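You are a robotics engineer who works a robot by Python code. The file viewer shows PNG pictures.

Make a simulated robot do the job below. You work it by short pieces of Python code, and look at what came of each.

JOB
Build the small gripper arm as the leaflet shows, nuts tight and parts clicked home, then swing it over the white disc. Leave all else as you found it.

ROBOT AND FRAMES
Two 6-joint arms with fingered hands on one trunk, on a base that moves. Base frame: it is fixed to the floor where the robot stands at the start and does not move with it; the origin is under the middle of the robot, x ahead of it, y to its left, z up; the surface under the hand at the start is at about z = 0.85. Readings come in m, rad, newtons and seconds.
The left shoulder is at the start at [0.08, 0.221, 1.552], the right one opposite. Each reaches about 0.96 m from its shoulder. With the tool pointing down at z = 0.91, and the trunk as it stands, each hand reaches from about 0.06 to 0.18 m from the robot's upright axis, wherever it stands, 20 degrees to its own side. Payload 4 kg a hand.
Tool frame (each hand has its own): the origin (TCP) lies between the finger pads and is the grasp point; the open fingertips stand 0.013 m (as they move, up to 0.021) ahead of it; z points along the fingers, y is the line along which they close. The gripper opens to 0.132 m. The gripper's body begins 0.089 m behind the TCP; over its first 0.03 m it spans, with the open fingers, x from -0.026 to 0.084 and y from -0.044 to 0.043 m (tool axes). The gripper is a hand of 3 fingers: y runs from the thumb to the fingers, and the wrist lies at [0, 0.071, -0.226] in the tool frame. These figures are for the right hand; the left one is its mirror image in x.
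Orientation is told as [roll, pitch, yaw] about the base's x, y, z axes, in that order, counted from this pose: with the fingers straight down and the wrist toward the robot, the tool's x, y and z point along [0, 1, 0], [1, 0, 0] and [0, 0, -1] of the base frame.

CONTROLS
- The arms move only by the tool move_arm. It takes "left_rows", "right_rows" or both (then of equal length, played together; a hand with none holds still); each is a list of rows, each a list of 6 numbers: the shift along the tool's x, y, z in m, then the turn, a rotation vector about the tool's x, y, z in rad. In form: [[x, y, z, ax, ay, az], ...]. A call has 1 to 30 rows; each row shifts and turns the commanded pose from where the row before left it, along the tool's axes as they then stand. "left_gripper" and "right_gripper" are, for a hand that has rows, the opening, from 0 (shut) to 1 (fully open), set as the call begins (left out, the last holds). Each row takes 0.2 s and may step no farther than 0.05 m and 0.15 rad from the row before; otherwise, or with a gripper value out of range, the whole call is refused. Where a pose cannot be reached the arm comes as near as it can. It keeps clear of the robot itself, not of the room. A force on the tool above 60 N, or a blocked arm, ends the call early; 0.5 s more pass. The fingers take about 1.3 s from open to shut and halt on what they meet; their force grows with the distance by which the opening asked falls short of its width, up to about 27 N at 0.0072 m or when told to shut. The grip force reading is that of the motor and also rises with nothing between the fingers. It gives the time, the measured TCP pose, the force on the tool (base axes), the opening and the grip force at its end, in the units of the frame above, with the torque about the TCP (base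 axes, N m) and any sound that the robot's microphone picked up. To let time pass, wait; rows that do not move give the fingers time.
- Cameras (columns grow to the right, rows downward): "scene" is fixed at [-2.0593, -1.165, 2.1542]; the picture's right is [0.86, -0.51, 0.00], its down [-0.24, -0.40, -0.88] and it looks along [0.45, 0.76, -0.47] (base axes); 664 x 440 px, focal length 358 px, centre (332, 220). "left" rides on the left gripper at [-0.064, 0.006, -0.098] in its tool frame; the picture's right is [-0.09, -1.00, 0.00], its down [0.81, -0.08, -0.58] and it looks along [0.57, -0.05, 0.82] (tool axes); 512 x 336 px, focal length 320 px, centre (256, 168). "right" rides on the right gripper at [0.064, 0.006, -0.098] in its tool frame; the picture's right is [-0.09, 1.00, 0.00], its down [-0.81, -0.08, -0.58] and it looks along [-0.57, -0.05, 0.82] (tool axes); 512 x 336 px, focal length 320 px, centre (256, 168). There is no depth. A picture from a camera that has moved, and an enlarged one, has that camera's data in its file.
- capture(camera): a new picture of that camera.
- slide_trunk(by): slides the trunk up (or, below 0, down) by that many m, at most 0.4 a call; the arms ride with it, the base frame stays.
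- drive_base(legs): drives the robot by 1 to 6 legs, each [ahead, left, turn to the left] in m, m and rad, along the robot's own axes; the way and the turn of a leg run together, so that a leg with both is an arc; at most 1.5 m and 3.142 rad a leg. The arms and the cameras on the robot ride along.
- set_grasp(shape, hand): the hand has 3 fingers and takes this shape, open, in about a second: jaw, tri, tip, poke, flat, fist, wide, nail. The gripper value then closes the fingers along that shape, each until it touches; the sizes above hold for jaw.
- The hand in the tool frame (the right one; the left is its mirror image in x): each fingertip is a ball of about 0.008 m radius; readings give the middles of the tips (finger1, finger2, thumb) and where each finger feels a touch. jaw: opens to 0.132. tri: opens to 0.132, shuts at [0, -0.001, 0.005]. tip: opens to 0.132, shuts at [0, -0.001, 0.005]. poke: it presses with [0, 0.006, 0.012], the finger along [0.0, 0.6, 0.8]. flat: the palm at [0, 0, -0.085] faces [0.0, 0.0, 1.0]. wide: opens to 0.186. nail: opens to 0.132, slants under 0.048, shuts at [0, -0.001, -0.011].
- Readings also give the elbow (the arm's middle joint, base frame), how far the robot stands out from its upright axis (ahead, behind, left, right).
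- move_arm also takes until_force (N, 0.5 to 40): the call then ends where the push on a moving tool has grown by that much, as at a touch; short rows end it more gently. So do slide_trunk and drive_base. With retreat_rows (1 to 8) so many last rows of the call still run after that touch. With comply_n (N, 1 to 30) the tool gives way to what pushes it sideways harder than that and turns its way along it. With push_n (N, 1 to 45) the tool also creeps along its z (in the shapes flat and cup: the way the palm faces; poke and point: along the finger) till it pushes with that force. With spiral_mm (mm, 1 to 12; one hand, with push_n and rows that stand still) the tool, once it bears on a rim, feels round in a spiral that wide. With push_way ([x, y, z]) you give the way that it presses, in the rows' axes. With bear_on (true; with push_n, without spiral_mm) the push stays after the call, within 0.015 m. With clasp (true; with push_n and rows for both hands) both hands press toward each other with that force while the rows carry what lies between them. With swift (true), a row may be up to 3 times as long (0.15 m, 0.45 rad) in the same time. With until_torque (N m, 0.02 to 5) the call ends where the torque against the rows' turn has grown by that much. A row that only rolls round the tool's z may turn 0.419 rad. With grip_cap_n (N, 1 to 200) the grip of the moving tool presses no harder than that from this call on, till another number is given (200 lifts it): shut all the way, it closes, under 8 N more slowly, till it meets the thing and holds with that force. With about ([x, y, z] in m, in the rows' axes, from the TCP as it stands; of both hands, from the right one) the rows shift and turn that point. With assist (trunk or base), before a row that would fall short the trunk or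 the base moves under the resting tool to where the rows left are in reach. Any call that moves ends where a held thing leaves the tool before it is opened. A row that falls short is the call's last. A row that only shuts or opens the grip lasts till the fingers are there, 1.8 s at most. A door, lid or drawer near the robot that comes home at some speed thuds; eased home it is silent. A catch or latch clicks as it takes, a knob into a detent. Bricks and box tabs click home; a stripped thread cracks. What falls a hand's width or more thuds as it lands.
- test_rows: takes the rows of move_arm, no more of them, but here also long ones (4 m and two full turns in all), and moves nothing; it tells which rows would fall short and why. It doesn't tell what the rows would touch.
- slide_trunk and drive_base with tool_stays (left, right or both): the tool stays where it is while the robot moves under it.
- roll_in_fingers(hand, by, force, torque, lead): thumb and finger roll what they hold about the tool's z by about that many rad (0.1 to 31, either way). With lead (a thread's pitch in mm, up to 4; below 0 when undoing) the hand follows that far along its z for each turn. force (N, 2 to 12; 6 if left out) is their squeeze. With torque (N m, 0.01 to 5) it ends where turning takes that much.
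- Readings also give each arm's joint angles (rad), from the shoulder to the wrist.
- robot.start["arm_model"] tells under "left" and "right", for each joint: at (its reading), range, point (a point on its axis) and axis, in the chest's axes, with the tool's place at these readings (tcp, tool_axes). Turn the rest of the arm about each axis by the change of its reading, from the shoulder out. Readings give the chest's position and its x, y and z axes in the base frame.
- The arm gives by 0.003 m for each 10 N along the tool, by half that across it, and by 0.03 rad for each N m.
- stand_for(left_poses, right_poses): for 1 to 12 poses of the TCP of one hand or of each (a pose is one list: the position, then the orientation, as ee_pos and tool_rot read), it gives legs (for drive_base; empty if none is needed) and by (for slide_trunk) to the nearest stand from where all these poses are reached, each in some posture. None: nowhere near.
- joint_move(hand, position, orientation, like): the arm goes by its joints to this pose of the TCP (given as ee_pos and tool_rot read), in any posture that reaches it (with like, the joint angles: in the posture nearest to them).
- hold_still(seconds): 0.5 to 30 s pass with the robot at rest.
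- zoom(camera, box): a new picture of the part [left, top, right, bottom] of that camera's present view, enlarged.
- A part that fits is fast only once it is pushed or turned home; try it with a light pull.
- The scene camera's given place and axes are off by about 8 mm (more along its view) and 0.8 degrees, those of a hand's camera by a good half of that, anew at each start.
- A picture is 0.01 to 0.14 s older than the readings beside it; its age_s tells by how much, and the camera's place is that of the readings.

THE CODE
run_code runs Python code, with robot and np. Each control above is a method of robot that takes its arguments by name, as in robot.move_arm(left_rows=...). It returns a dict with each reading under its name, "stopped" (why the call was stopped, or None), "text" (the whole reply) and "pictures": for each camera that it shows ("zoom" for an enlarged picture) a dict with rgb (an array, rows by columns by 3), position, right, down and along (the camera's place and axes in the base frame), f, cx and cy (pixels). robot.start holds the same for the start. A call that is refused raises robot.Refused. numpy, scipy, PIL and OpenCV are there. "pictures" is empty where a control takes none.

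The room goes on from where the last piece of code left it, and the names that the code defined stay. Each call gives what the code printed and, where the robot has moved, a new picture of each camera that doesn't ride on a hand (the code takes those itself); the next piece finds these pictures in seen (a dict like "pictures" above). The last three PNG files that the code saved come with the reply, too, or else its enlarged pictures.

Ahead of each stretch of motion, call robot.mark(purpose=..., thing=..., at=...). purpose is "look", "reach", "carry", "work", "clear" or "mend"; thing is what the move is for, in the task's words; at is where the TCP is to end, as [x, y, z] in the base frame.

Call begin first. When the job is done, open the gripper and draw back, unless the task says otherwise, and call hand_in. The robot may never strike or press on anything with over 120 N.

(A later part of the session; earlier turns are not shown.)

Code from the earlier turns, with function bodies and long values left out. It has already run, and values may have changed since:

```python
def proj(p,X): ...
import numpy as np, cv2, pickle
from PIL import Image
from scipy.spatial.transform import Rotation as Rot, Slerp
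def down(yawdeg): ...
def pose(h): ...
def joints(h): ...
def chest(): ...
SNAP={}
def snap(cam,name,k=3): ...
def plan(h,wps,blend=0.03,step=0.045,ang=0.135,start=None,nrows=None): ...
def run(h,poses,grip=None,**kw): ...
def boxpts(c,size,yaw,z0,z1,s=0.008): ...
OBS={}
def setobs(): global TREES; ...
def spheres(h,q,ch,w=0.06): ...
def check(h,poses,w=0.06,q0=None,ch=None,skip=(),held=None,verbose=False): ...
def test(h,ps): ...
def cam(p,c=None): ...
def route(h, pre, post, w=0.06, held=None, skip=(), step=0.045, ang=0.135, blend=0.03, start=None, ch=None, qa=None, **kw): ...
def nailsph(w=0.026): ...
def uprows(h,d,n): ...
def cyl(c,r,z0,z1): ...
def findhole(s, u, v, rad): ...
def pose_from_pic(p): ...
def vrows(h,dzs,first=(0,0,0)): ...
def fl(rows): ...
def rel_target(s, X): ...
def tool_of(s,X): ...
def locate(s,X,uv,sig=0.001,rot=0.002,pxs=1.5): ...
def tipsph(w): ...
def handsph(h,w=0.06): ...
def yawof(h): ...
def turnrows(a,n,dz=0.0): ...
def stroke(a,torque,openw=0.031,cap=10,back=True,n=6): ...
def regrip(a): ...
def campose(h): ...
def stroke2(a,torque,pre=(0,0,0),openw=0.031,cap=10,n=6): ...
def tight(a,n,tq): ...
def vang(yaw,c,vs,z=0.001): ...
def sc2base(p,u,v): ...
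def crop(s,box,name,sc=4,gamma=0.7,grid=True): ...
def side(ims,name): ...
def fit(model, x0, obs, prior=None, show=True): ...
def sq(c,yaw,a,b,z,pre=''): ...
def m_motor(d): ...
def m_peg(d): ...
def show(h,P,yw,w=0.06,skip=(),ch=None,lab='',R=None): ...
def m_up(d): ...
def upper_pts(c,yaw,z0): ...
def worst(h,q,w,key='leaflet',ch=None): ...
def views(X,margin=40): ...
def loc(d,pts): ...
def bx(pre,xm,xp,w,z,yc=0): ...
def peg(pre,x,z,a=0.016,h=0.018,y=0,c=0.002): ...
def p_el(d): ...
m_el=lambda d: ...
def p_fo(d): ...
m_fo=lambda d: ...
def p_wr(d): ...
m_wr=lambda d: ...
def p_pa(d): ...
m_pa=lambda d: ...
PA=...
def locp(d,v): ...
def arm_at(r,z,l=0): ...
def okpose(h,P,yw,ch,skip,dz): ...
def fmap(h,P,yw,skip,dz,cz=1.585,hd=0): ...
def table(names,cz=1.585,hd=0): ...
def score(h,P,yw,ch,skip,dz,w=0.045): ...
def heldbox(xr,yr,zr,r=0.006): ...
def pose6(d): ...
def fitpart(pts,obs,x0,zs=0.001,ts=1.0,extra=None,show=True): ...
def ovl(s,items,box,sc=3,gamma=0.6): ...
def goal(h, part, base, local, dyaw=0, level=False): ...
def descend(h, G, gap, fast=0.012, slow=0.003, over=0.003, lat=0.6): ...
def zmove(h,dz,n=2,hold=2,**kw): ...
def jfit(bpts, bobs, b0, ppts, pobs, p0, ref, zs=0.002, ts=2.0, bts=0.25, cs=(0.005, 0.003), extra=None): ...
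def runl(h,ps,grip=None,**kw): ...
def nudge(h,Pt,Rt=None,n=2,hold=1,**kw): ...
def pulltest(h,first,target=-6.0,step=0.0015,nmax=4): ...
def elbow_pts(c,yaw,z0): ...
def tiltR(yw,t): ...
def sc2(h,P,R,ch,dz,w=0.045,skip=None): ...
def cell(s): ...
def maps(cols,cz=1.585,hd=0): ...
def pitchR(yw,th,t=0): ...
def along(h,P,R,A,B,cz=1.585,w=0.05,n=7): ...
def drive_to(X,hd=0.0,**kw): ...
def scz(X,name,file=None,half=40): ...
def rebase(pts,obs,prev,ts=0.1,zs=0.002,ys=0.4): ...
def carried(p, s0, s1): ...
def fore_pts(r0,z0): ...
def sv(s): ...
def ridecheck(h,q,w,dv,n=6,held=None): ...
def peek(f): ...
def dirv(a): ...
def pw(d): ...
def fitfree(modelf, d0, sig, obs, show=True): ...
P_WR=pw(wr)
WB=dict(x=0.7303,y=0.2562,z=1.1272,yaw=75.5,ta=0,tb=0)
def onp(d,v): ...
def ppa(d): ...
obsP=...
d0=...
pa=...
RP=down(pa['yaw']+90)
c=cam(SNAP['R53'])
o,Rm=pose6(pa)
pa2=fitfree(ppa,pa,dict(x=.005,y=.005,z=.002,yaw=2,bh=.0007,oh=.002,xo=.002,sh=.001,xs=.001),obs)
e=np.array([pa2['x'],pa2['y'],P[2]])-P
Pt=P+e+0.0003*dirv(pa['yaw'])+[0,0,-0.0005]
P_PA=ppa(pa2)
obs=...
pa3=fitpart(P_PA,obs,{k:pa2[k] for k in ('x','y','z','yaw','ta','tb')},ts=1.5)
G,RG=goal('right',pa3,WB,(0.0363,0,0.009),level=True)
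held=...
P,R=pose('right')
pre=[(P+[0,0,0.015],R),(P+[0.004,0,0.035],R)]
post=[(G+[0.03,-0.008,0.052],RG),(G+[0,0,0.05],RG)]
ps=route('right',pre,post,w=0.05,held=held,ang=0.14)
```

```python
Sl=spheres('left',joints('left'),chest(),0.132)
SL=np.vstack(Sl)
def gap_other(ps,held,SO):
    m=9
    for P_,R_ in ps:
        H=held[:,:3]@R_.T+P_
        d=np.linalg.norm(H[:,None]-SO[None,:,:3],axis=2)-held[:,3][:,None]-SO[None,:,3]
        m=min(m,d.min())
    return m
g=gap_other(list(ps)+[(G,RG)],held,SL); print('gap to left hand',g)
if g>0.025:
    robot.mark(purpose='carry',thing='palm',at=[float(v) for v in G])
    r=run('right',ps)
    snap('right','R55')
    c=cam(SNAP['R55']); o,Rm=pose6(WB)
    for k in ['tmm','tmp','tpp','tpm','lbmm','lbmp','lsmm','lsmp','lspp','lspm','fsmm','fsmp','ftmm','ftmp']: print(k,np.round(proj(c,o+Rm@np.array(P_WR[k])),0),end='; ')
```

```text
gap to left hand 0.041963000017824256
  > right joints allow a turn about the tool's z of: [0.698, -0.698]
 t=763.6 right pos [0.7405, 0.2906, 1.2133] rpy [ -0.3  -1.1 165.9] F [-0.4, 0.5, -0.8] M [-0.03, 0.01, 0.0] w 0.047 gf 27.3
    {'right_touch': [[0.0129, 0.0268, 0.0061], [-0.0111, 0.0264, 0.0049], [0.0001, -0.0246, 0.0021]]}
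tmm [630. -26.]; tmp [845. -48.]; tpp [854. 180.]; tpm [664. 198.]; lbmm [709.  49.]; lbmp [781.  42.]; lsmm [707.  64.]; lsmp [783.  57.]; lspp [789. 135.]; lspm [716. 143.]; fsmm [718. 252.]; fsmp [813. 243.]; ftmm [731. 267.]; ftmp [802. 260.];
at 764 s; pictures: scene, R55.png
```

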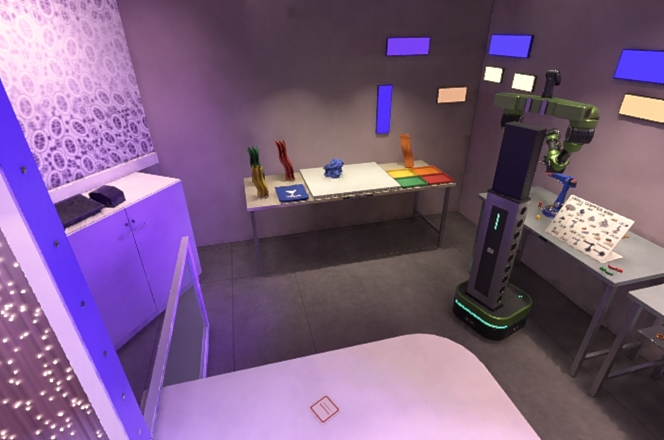

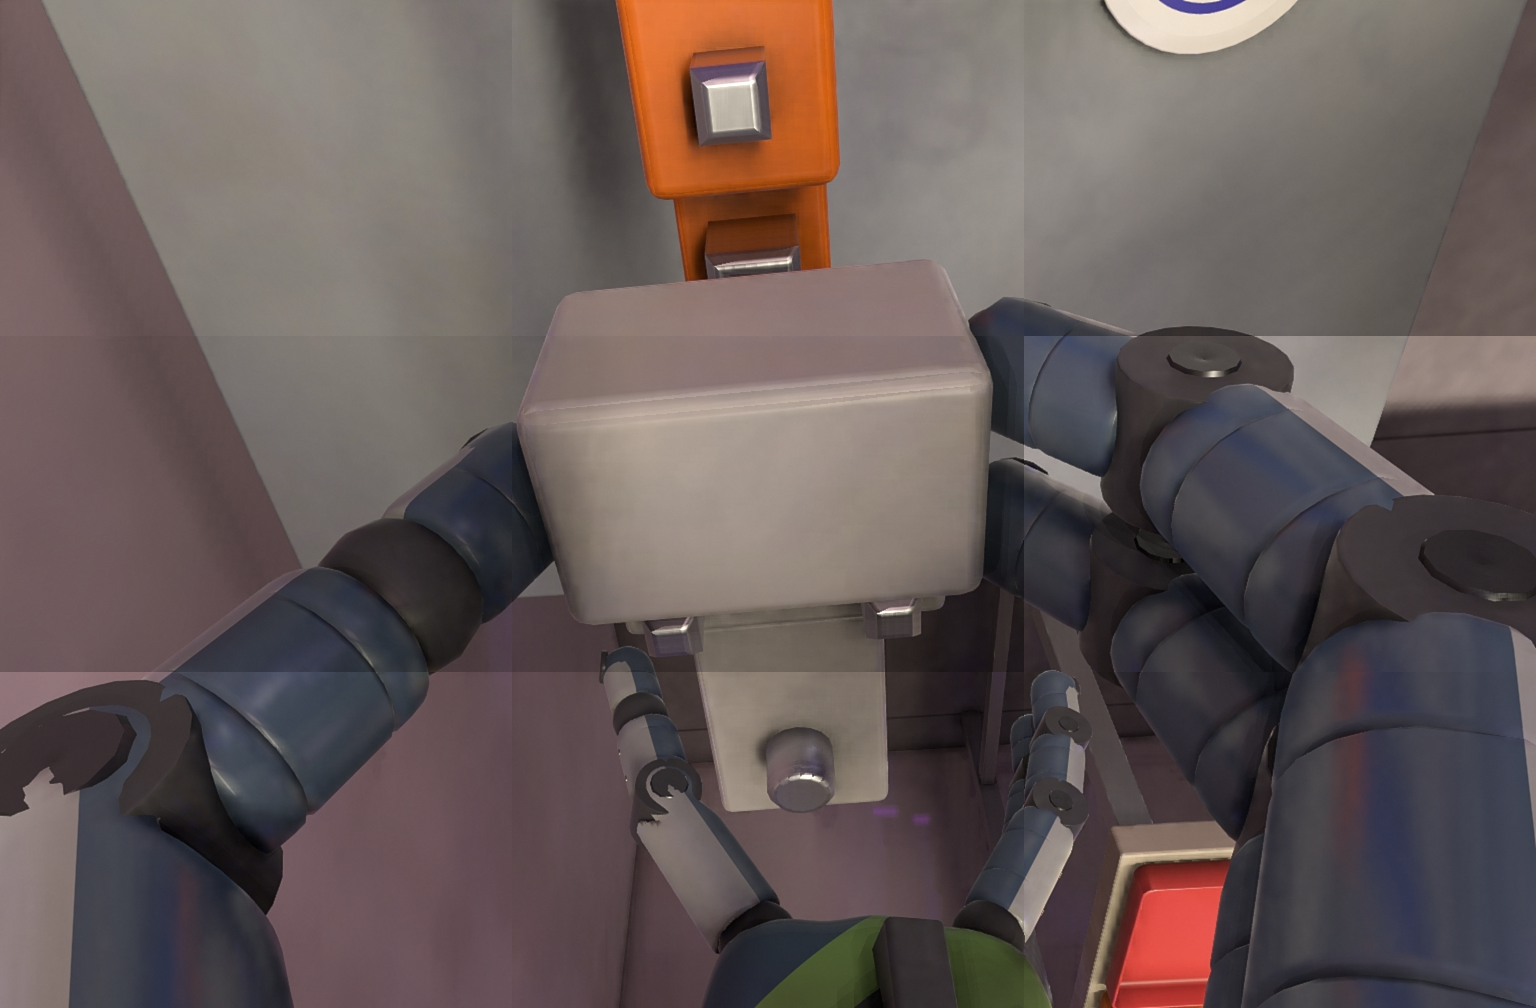

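```python
crop('R55',(610,20,870,310),'a.png',sc=4,gamma=0.7)
crop('R55',(500,240,1010,680),'b.png',sc=2.5,gamma=0.8)
```

```text
at 764 s; pictures: a.png, b.png
```

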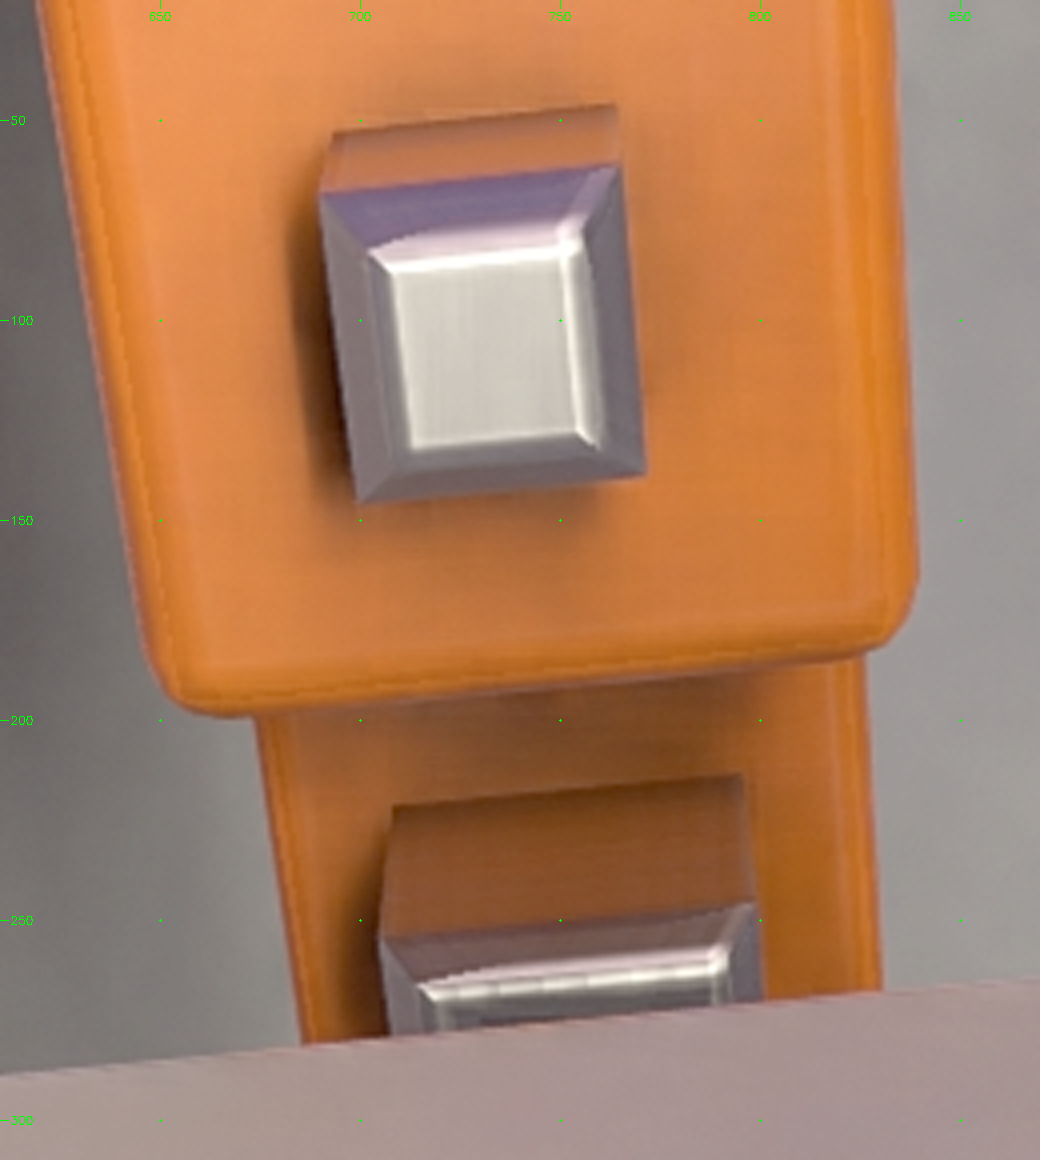

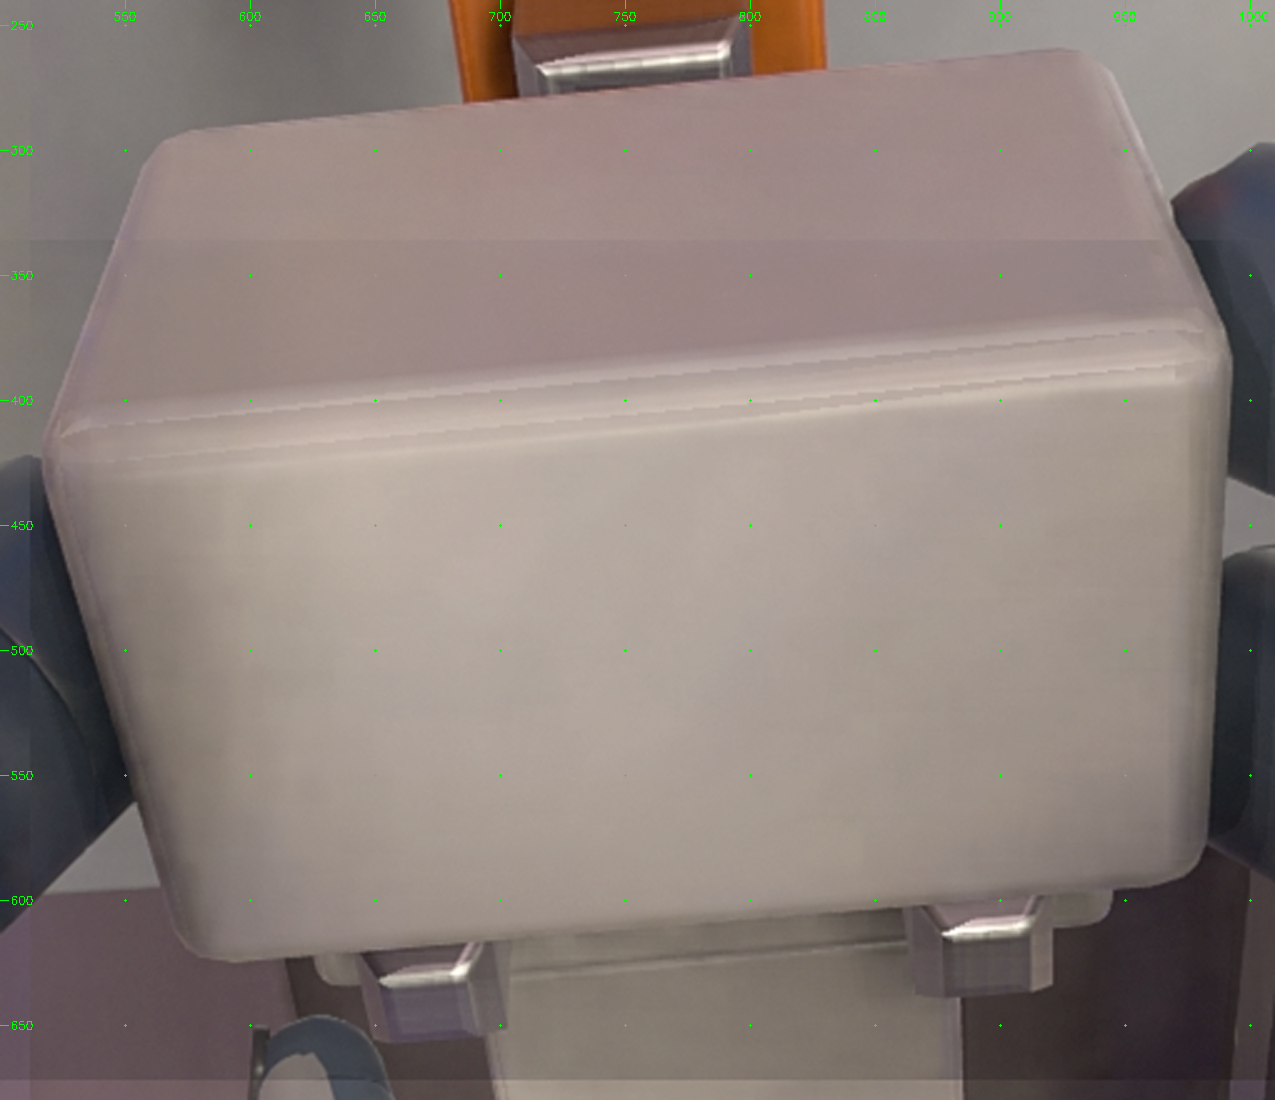

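```python
bobs=[('R55',k,u,v) for k,u,v in [('tpp',841,182),('tpm',650,201),('lbmm',693,53),('lbmp',764,46),('lsmm',690,68),('lsmp',765.5,60.5),('lspp',771.5,138),('lspm',699,145.5),('fbmm',708,221.5),('fbmp',795.5,213.5),('fsmm',705,255),('fsmp',799.5,245.5)]]
pobs=[('R55',k,u,v) for k,u,v in [('tmm',514,415),('tmp',993,374),('tpp',982,592),('tpm',574,626),('bmm',562,294),('bmp',944,257),('ppp',887,801),('ppm',724,812),('rspm',650,654),('lspp',921,634)]]
p0=carried(pa3,'R54','R55')
res=jfit(P_WR,bobs,WB,P_PA,pobs,p0,'R55')
b55,p55=res[:2]
G,RG=goal('right',p55,b55,(0.0363,0,0.009),level=True)
print(G,G-pose('right')[0],Rot.from_matrix(RG@pose('right')[1].T).as_rotvec(degrees=True))
p1,p2=descend('right',(G,RG),0.024)
r=run('right',p1,until_force=6)
print(G-pose('right')[0])
snap('right','R56')
c=cam(SNAP['R56']); o,Rm=pose6(b55)
for k in ['tpp','tpm','lbmm','lbmp','lsmm','lsmp','lspp','lspm','fbmm','fbmp']: print(k,np.round(proj(c,o+Rm@np.array(P_WR[k])),0),end='; ')
crop('R56',(580,20,870,310),'a.png',sc=4,gamma=0.7)
```

```text
base {'x': 0.7326, 'y': 0.2558, 'z': 1.127, 'yaw': 75.671, 'ta': -0.0411, 'tb': -0.038} [2.2 0.4 0.7 1.  0.3 0.4 0.8 0.9 0.8 0.1 0.6 0.1]
part {'x': 0.7404, 'y': 0.2889, 'z': 1.187, 'yaw': 75.5184, 'ta': 0.0196, 'tb': 0.0255} [0.3 1.  1.1 1.1 0.7 1.6 0.4 0.8 0.5 0.5]
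part in base frame [0.0339 0.0006 0.06  ] +- [0.0002 0.0002 0.0006] cam corr [] {}
[0.7417 0.2927 1.1623] [ 0.0012  0.0021 -0.051 ] [-0.0196 -0.0255  0.1526]
  > right joints allow a turn about the tool's z of: [0.698, -0.698]
 t=765.2 right pos [0.7408, 0.2921, 1.1878] rpy [ -0.3  -1.1 165.9] F [-0.1, -1.3, -0.6] M [-0.01, -0.01, -0.01] w 0.0471 gf 26.8
    {'right_touch': [[0.0117, 0.0264, 0.0045], [-0.0109, 0.0269, 0.0052], [-0.0001, -0.0249, 0.0031]]}
[ 0.0009  0.0006 -0.0255]
tpp [850. 232.]; tpm [629. 253.]; lbmm [679.  82.]; lbmp [763.  74.]; lsmm [673. 104.]; lsmp [764.  95.]; lspp [772. 186.]; lspm [686. 194.]; fbmm [700. 267.]; fbmp [799. 257.];
at 765 s; pictures: scene, R56.png, a.png
```

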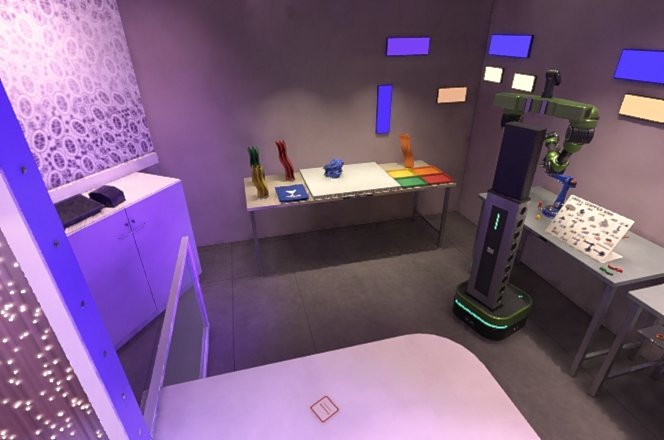

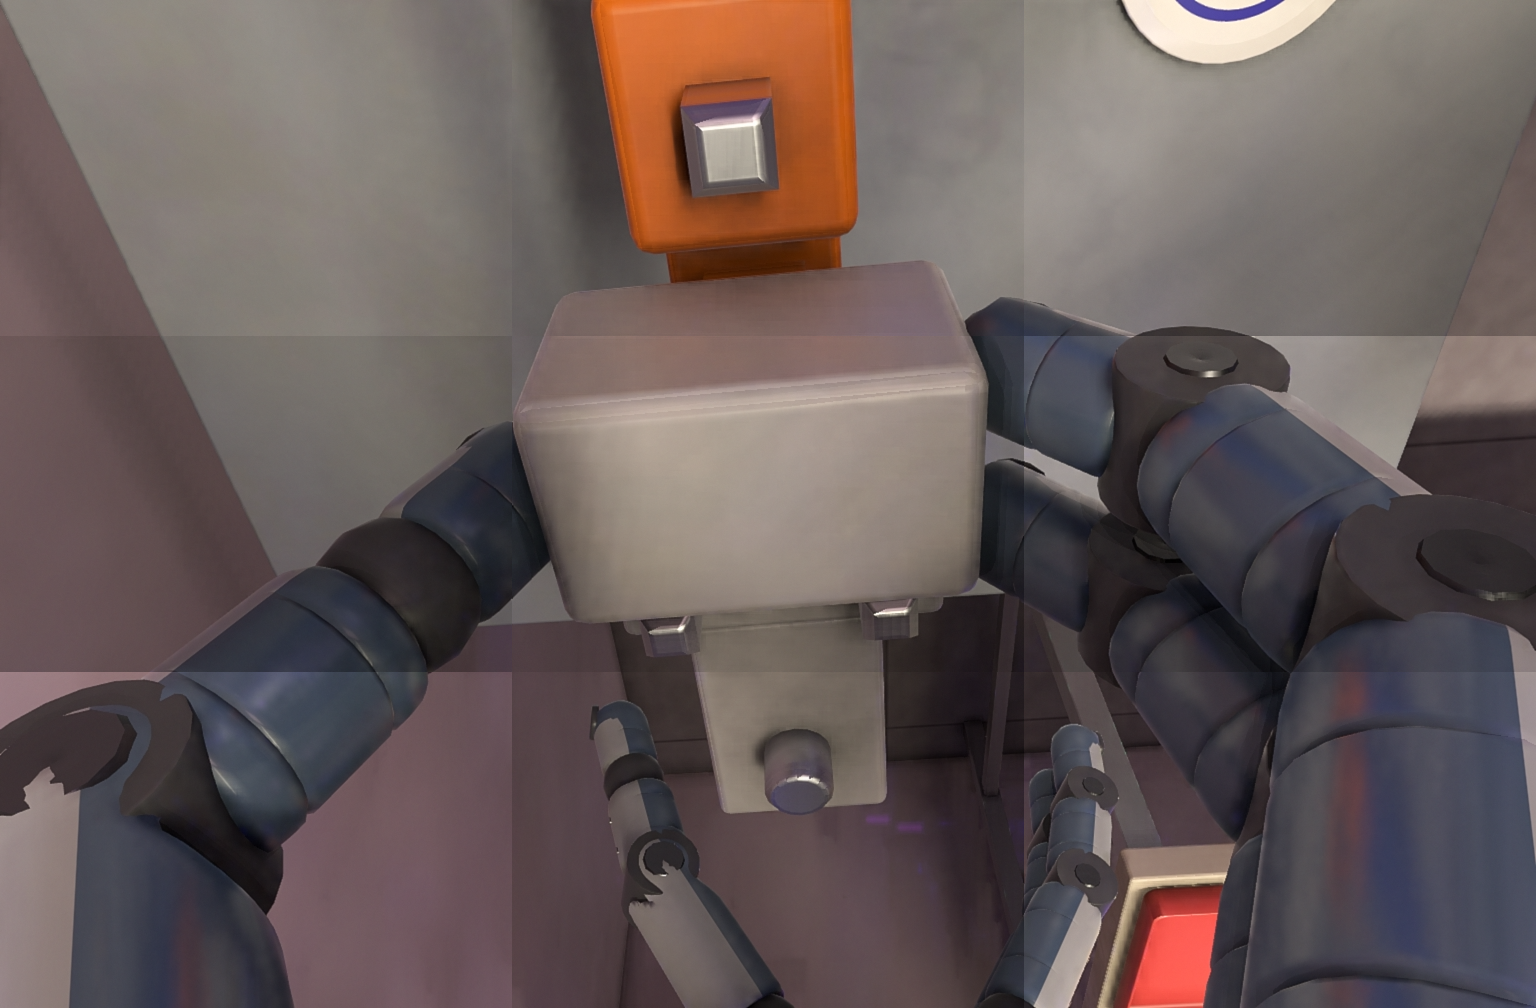

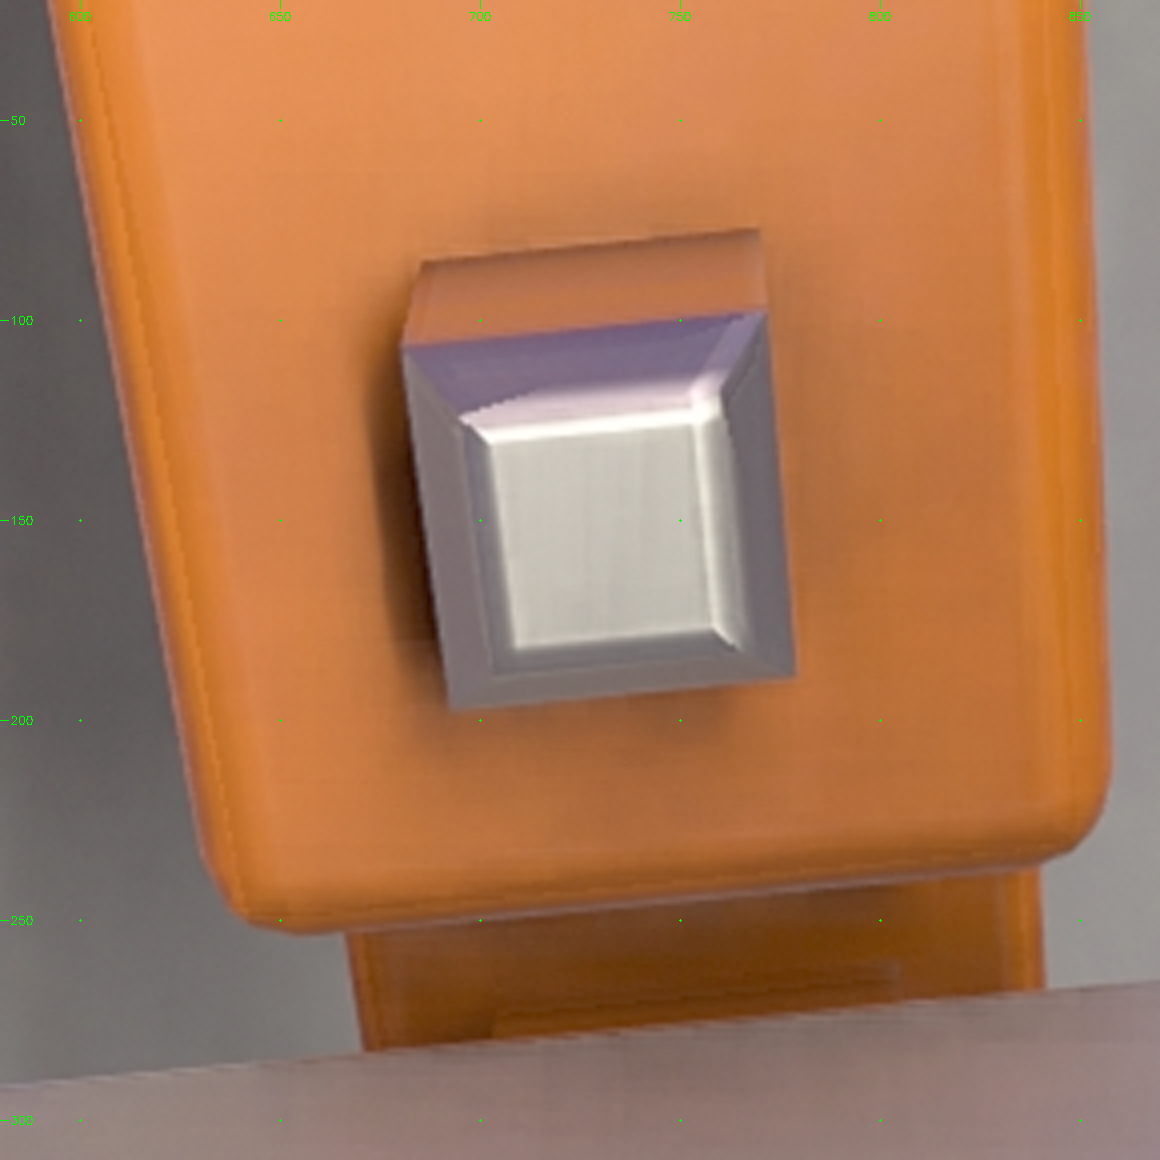

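```python
bobs2=[('R56',k,u,v) for k,u,v in [('tpp',859,234),('tpm',634,256),('lbmm',685,85.5),('lbmp',770,77),('lsmm',680.5,106.5),('lsmp',771.5,97.5),('lspp',778.5,189),('lspm',692.5,197.5),('fbmm',704,270),('fbmp',804,260.5)]]
pobs2=[('R56',k,u-3.5,v+1) for _,k,u,v in pobs]
res=jfit(P_WR,bobs+bobs2,b55,P_PA,pobs2,carried(p55,'R55','R56'),'R56')
b56,p56=res[:2]
G,RG=goal('right',p56,b56,(0.0363,0,0.009),level=True)
print(G,G-pose('right')[0],Rot.from_matrix(RG@pose('right')[1].T).as_rotvec(degrees=True))
```

```text
base {'x': 0.7319, 'y': 0.2562, 'z': 1.128, 'yaw': 75.6786, 'ta': 0.0106, 'tb': -0.108} [2.2 0.3 0.6 1.  0.3 0.3 0.8 1.  0.8 0.2 0.6 0.1 2.3 0.6 0.7 0.8 0.4 0.1 0.7 0.3 0.7 0.1]
part {'x': 0.7408, 'y': 0.2903, 'z': 1.1622, 'yaw': 75.4615, 'ta': 0.0862, 'tb': -0.2928} [0.2 0.9 1.  1.  0.9 1.8 0.5 0.9 0.6 0.6]
part in base frame [ 0.0352 -0.0002  0.0342] +- [0.0002 0.0002 0.0005] cam corr [[ 1.  -0.2 -0.2 -0.8  0.2  0.9]] {}
[0.741  0.2933 1.1626] [ 0.0002  0.0012 -0.0252] [-0.0868  0.2927  0.2171]
at 765 s; pictures: none, as the robot has not moved
```

```python
P,R=pose('right')
robot.mark(purpose='work',thing='palm',at=[float(v) for v in G])
n=9; e2=(G-P)[:2]
ps=[(np.r_[P[:2]+e2*min(1,(i+1)/1.5),P[2]+(G[2]-0.004-P[2])*(i+1)/n],R) for i in range(n)]
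r=run('right',ps,until_force=7)
print(G)
```

```text
STOPPED: stopped in row 9 (right hand): the force on the tool changed by as much as was asked; the commanded pose now lies on the row's line, as far along as the tool got
  > right joints allow a turn about the tool's z of: [0.873, -0.698]
  > heard: snap
  > stopped in row 9 (right hand): the force on the tool changed by as much as was asked; the commanded pose now lies on the row's line, as far along as the tool got
 t=768.0 right pos [0.7417, 0.2943, 1.163] rpy [ -0.3  -1.1 165.9] F [-2.5, -0.7, 2.0] M [0.0, 0.01, -0.01] w 0.0471 gf 27.2
    {'right_touch': [[0.0114, 0.0272, 0.005], [-0.0109, 0.0261, 0.0055], [0.0003, -0.0243, 0.0032]]}
[0.741  0.2933 1.1626]
at 768 s; pictures: scene
```

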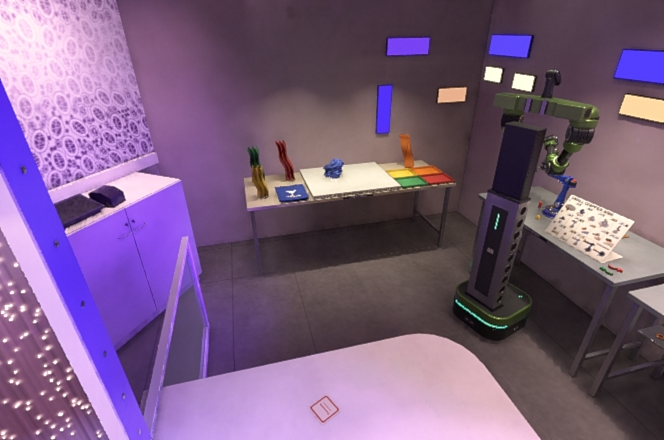

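```python
r=zmove('right',0.0026,n=1,hold=3)
snap('right','R57')
```

```text
> right joints allow a turn about the tool's z of: [0.873, -0.698]
 t=768.9 right pos [0.7425, 0.293, 1.1635] rpy [ -0.2  -1.1 165.9] F [-0.6, 1.0, -2.5] M [-0.03, -0.03, -0.04] w 0.0471 gf 27.2
    {'right_mean force': [-1.28, 0.46, -1.9], 'right_touch': [[0.0114, 0.0268, 0.0056], [-0.0111, 0.0274, 0.0054], [-0.0008, -0.0252, 0.0033]]}
at 769 s; pictures: scene, R57.png
```

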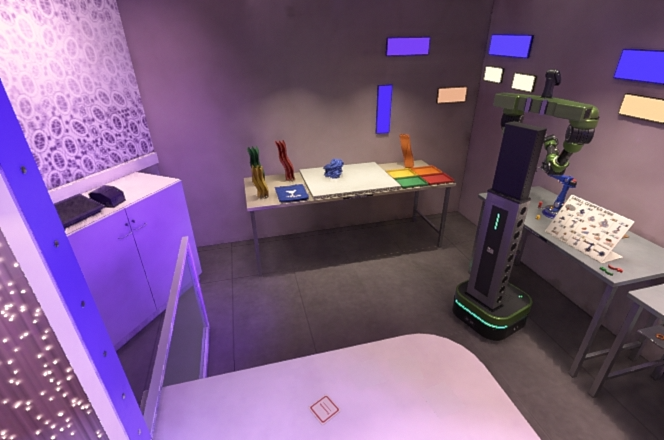

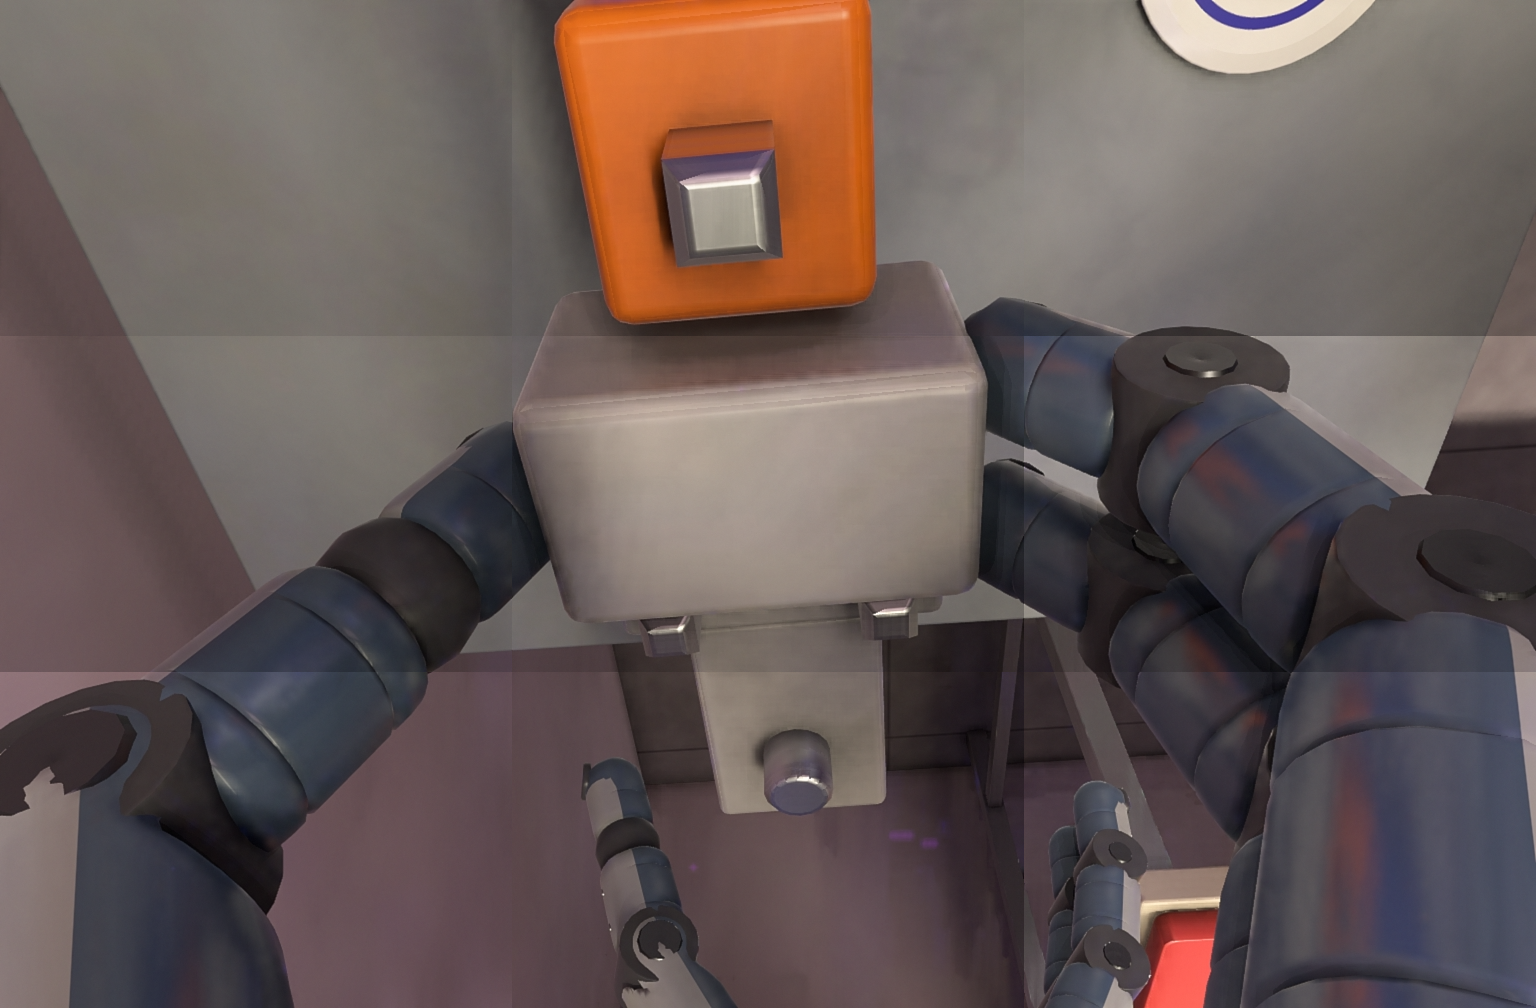

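```python
bobs3=[('R57',k,u,v) for k,u,v in [('tpp',877,302),('tpm',611,326),('lbmm',669,129),('lbmp',772,120),('lsmm',661,160),('lsmp',775,150),('lspp',783,258),('lspm',677,267)]]
pobs3=[('R57',k,u-4,v+1) for _,k,u,v in pobs]
res=jfit(P_WR,bobs+bobs2+bobs3,b56,P_PA,pobs3,carried(p56,'R56','R57'),'R57')
b57,p57=res[:2]
def toolray(s,u,v,x):
    S=SNAP[s]; c=cam(S); P_,R_=S['P'],S['R']
    d=np.array(c['along'])+np.array(c['right'])*(u-c['cx'])/c['f']+np.array(c['down'])*(v-c['cy'])/c['f']
    o=R_.T@(np.array(c['position'])-P_); d=R_.T@d
    return o+d*(x-o[0])/d[0]
for s,uv,uv2 in [('R48',(1093,358),(1367,545)),('R46',(1198,357),(1475,560)),('R53',(1302,359),None)]:
    print(s,toolray(s,*uv,0.0235), toolray(s,*uv2,0.025) if uv2 else '')
import itertools
ims=[Image.open(f'R{i}.png').resize((384,252)) for i in range(0,36)]
M=Image.new('RGB',(384*6,252*6))
for i,im in enumerate(ims): M.paste(im,(384*(i%6),252*(i//6)))
M.save('a.png')
```

```text
base {'x': 0.7331, 'y': 0.2566, 'z': 1.1279, 'yaw': 75.5764, 'ta': -0.037, 'tb': 0.0265} [2.2 0.4 0.7 1.  0.3 0.3 0.9 0.9 0.7 0.1 0.6 0.1 2.3 0.5 0.8 0.8 0.4 0.1 0.8 0.3 0.6 0.  1.8 0.9 0.5 1.4 0.6 1.3 0.4 1.2]
part {'x': 0.7424, 'y': 0.2918, 'z': 1.1385, 'yaw': 75.3453, 'ta': 0.1001, 'tb': -0.2593} [0.2 0.9 1.  1.  0.9 1.8 0.5 0.9 0.6 0.6]
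part in base frame [ 0.0363 -0.0002  0.0106] +- [0.0002 0.0002 0.0004] cam corr [[ 0.5  0.7 -1.1  0.6  0.7  0.9]
 [-0.6  2.1 -1.2  1.5  0.6 -0.1]] {}
R48 [ 0.0235  0.034  -0.0174] [ 0.025   0.043  -0.0484]
R46 [ 0.0235  0.043  -0.0189] [ 0.025   0.0485 -0.0505]
R53 [ 0.0235  0.0513 -0.0208]
at 769 s; pictures: none, as the robot has not moved
```

View /workdir/runs/start0/a.png

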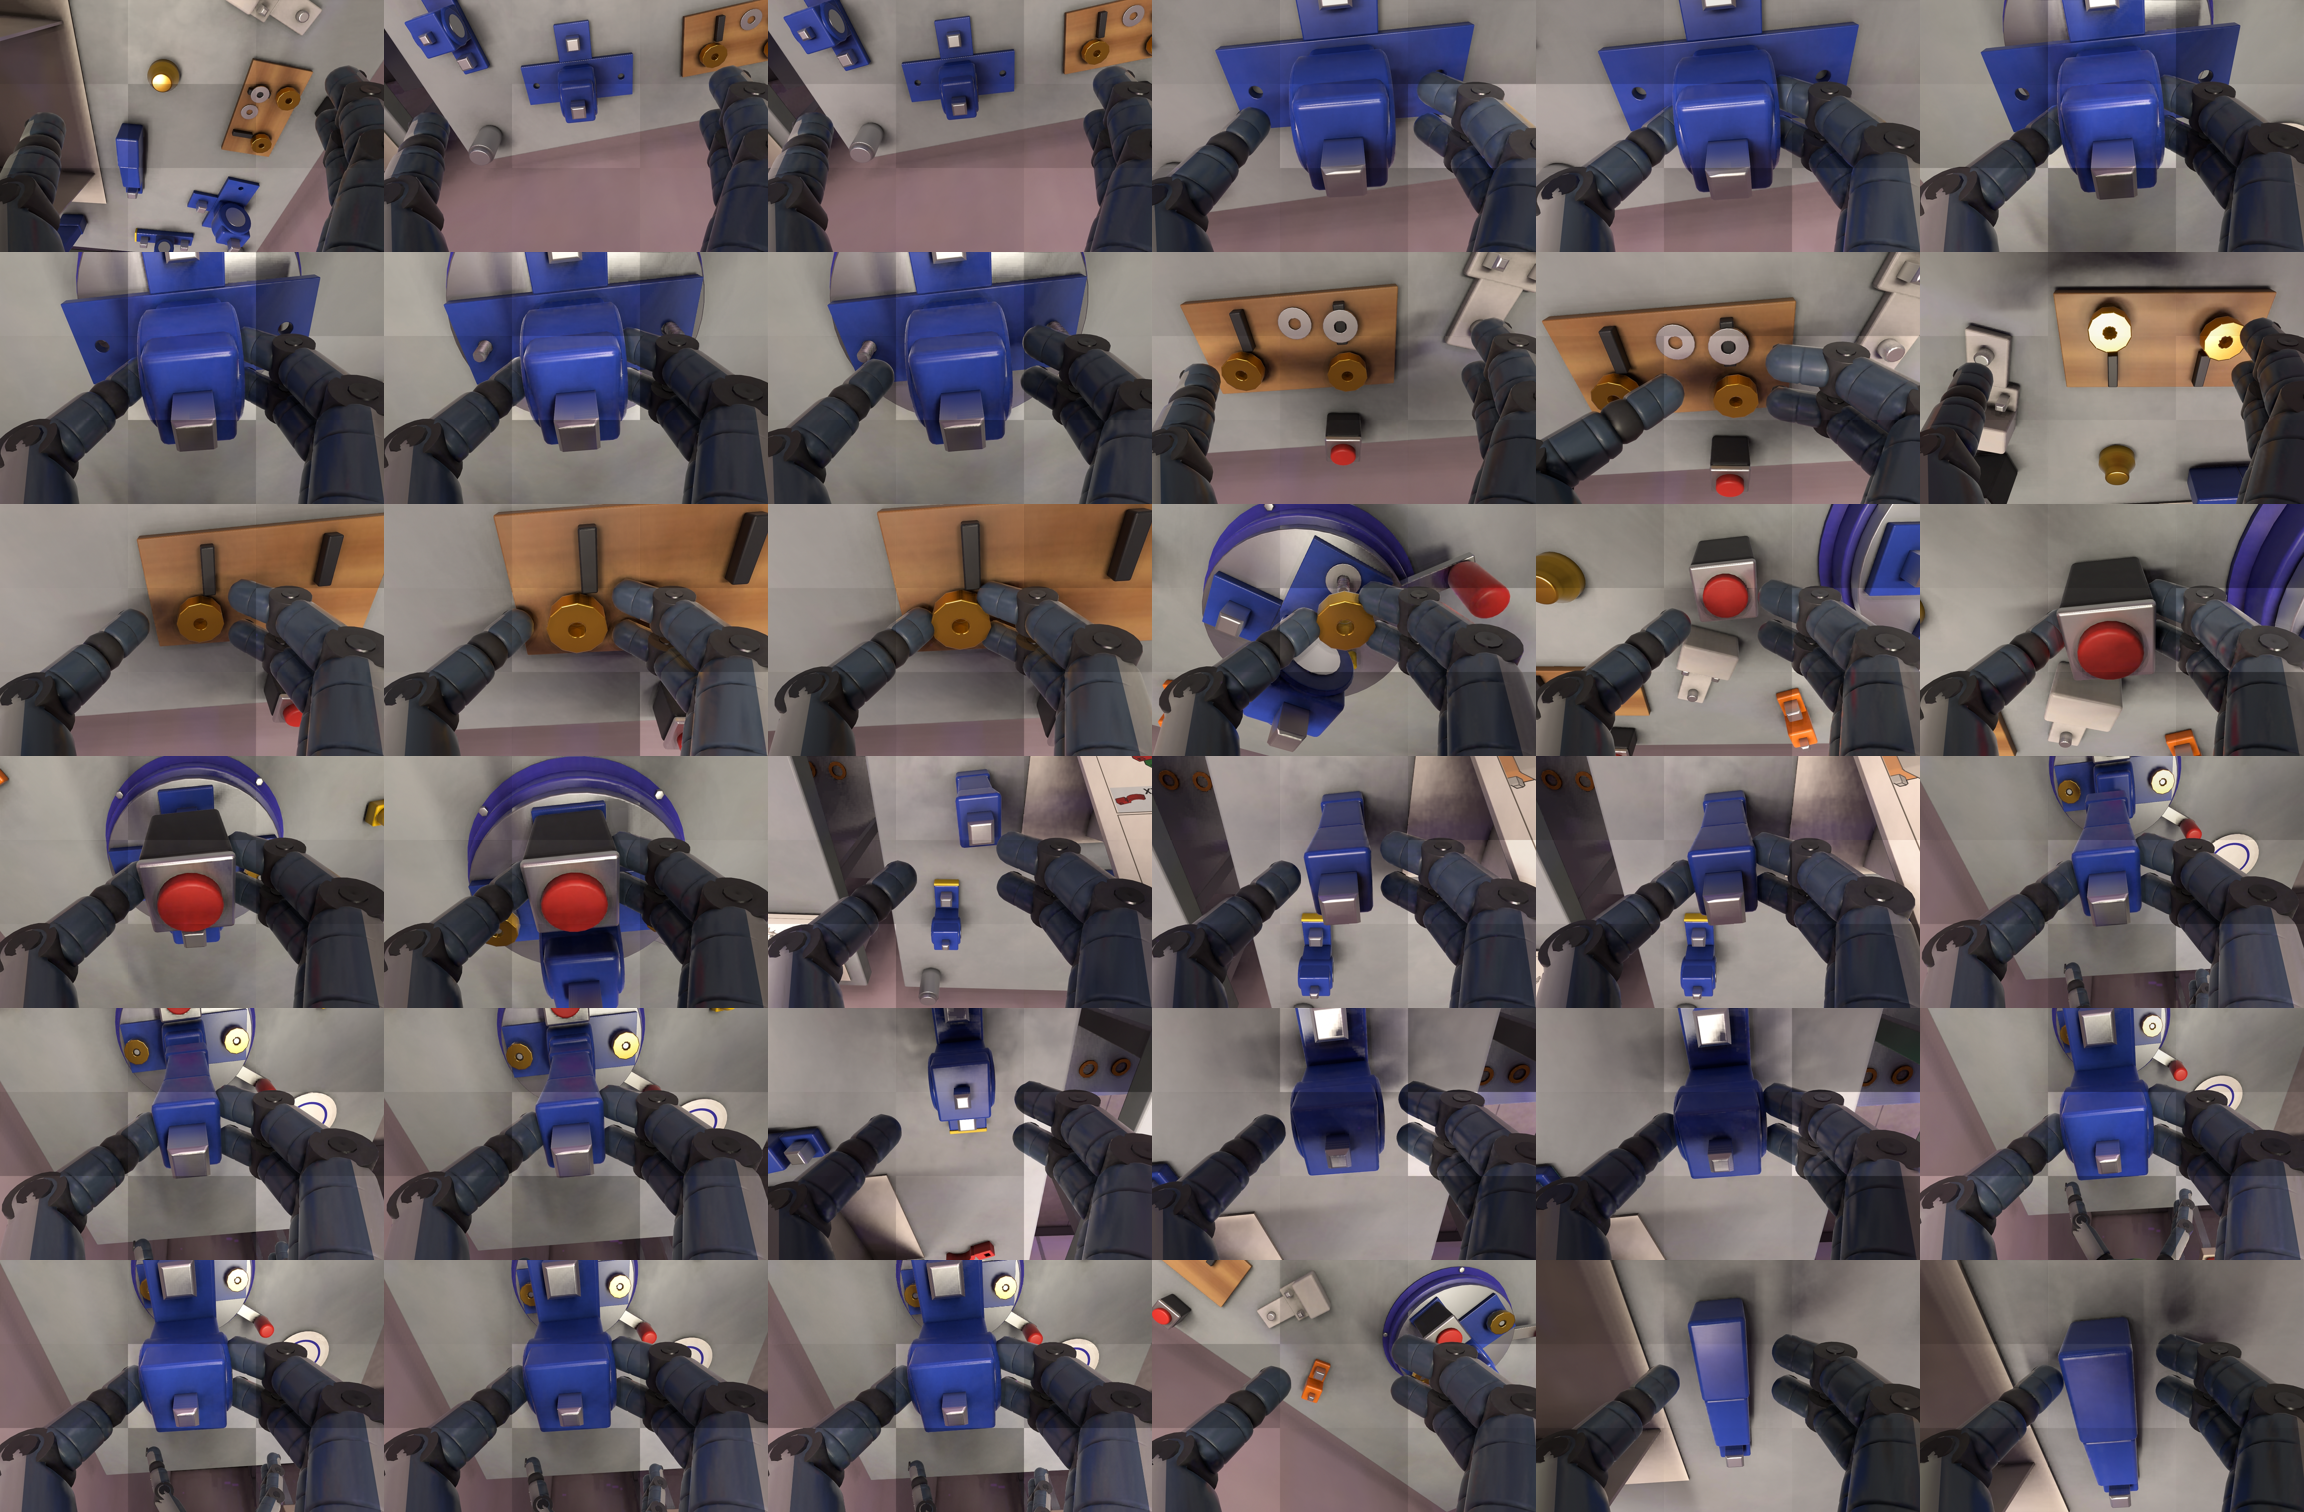

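```python
PB=dict(x=0.7421,y=0.2917,z=1.1375,yaw=75.5,ta=0,tb=0); WB=dict(x=0.733,y=0.2565,z=1.1275,yaw=75.55,ta=0,tb=0)
OBS['palm2']=np.vstack([boxpts(onp(PB,(0,0,0))[:2],(0.0306,0.0512),75.5,1.1375,1.170),boxpts(onp(PB,(0.029,0,0))[:2],(0.027,0.051),75.5,1.1375,1.1432),
   boxpts(onp(PB,(0.066,0,0))[:2],(0.049,0.031),75.5,1.1375,1.1432),boxpts(onp(PB,(0.0303,0.016,0))[:2],(0.008,0.008),75.5,1.143,1.158,0.004),boxpts(onp(PB,(0.0303,-0.016,0))[:2],(0.008,0.008),75.5,1.143,1.158,0.004),boxpts(onp(PB,(0.0694,0,0))[:2],(0.011,0.011),75.5,1.143,1.158,0.004)]); setobs()
P,R=pose('right')
rel=[(P+[0,0,-0.001],R),(P+[0,0,0.012],R),(P+[0,0,0.032],R)]
st=rel[-1]
gh=np.array([0.2266,-0.4486,0.865])+0.008*dirv(-106)
RGf=down(-16)
pre=[(st[0]+[0,-0.004,0.025],st[1])]
post=[(gh+[0,0,0.10],RGf),(gh+[0,0,0.065],RGf)]
ps=route('right',pre,post,w=0.06,start=st,ang=0.145,step=0.048)
allp=list(rel)+list(ps)
q=check('right',allp,w=0.06,verbose=True)
```

```text
0 [0.7425 0.293  1.1625] [-0.73  0.57  0.    1.41 -0.55 -1.57 -2.27] m0.44 c0.004 palm2 e0.0000
1 [0.7425 0.293  1.1755] [-0.73  0.58  0.    1.43 -0.55 -1.6  -2.28] m0.41 c0.004 palm2 e0.0000
2 [0.7425 0.293  1.1955] [-0.73  0.6   0.    1.46 -0.55 -1.64 -2.31] m0.37 c0.015 palm2 e0.0000
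3 [0.7447 0.2769 1.2141] [-0.71  0.61  0.    1.52 -0.56 -1.69 -2.34] m0.32 c0.031 palm2 e0.0000
4 [0.752  0.2302 1.2131] [-0.64  0.56  0.    1.6  -0.57 -1.72 -2.34] m0.28 c0.025 wrist2 e0.0000
5 [0.7578 0.1831 1.208 ] [-0.57  0.51  0.    1.66 -0.59 -1.75 -2.33] m0.26 c0.040 wrist2 e0.0000
6 [0.7615 0.1357 1.2035] [-0.49  0.47  0.    1.72 -0.6  -1.77 -2.32] m0.24 c0.038 fore e0.0000
7 [0.7633 0.0881 1.1995] [-0.41  0.43  0.    1.77 -0.62 -1.79 -2.3 ] m0.22 c0.027 elbow e0.0000
8 [0.7629 0.0405 1.1956] [-0.33  0.39  0.    1.81 -0.63 -1.81 -2.28] m0.20 c0.034 elbow e0.0000
9 [ 0.7605 -0.0071  1.1917] [-0.24  0.36  0.    1.85 -0.64 -1.82 -2.26] m0.18 c0.047 smotor2 e0.0000
10 [ 0.7557 -0.0544  1.1876] [-0.15  0.34  0.    1.87 -0.65 -1.84 -2.23] m0.17 c0.069 smotor2 e0.0000
11 [ 0.7484 -0.1014  1.1831] [-0.06  0.32  0.    1.89 -0.66 -1.85 -2.2 ] m0.16 c0.092 leaflet e0.0000
12 [ 0.7384 -0.1479  1.1781] [ 0.04  0.3   0.    1.9  -0.67 -1.85 -2.16] m0.15 c0.090 leaflet e0.0000
13 [ 0.7254 -0.1935  1.1725] [ 0.14  0.29  0.    1.9  -0.67 -1.86 -2.12] m0.15 c0.088 leaflet e0.0000
14 [ 0.7093 -0.238   1.1662] [ 0.24  0.27  0.    1.9  -0.68 -1.86 -2.08] m0.15 c0.086 leaflet e0.0000
15 [ 0.6898 -0.281   1.1589] [ 0.34  0.26  0.    1.89 -0.68 -1.86 -2.03] m0.14 c0.085 leaflet e0.0000
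16 [ 0.6668 -0.3221  1.1508] [ 0.44  0.26  0.    1.88 -0.69 -1.86 -1.99] m0.14 c0.084 leaflet e0.0000
17 [ 0.6402 -0.3607  1.1416] [ 0.54  0.25  0.    1.86 -0.69 -1.86 -1.94] m0.15 c0.082 leaflet e0.0000
18 [ 0.61   -0.3962  1.1312] [ 0.64  0.24  0.    1.84 -0.69 -1.86 -1.89] m0.15 c0.080 leaflet e0.0000
19 [ 0.5764 -0.4281  1.1197] [ 0.73  0.23  0.    1.81 -0.69 -1.86 -1.83] m0.15 c0.079 leaflet e0.0000
20 [ 0.5396 -0.4557  1.1069] [ 0.83  0.22  0.    1.78 -0.69 -1.85 -1.78] m0.15 c0.065 leaflet e0.0000
21 [ 0.5    -0.4783  1.0927] [ 0.93  0.21  0.    1.75 -0.69 -1.85 -1.72] m0.16 c0.051 leaflet e0.0000
22 [ 0.4582 -0.4952  1.0771] [ 1.02  0.2   0.    1.73 -0.69 -1.85 -1.67] m0.16 c0.038 leaflet e0.0000
23 [ 0.4148 -0.5056  1.0601] [ 1.11  0.19  0.    1.7  -0.69 -1.84 -1.61] m0.16 c0.021 leaflet e0.0000
24 [ 0.3709 -0.509   1.0417] [ 1.21  0.17  0.    1.67 -0.69 -1.84 -1.55] m0.17 c0.033 leaflet e0.0000
25 [ 0.3277 -0.5048  1.0219] [ 1.3   0.14  0.    1.64 -0.69 -1.84 -1.49] m0.17 c0.046 leaflet e0.0000
26 [ 0.2864 -0.4928  1.0012] [ 1.38  0.11  0.    1.61 -0.68 -1.84 -1.43] m0.17 c0.057 leaflet e0.0000
27 [ 0.2486 -0.4731  0.9798] [ 1.46  0.08  0.    1.59 -0.68 -1.84 -1.38] m0.17 c0.067 leaflet e0.0000
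28 [ 0.2257 -0.4572  0.9513] [ 1.52  0.06  0.    1.53 -0.67 -1.81 -1.31] m0.20 c0.068 leaflet e0.0000
29 [ 0.2244 -0.4563  0.93  ] [ 1.52  0.06  0.    1.46 -0.66 -1.76 -1.27] m0.25 c0.060 leaflet e0.0000
right: 30 rows, ikerr 0.0000, margin 0.14 @16, clear 0.004 palm2 @0, dq 0.10
at 769 s; pictures: none, as the robot has not moved
```

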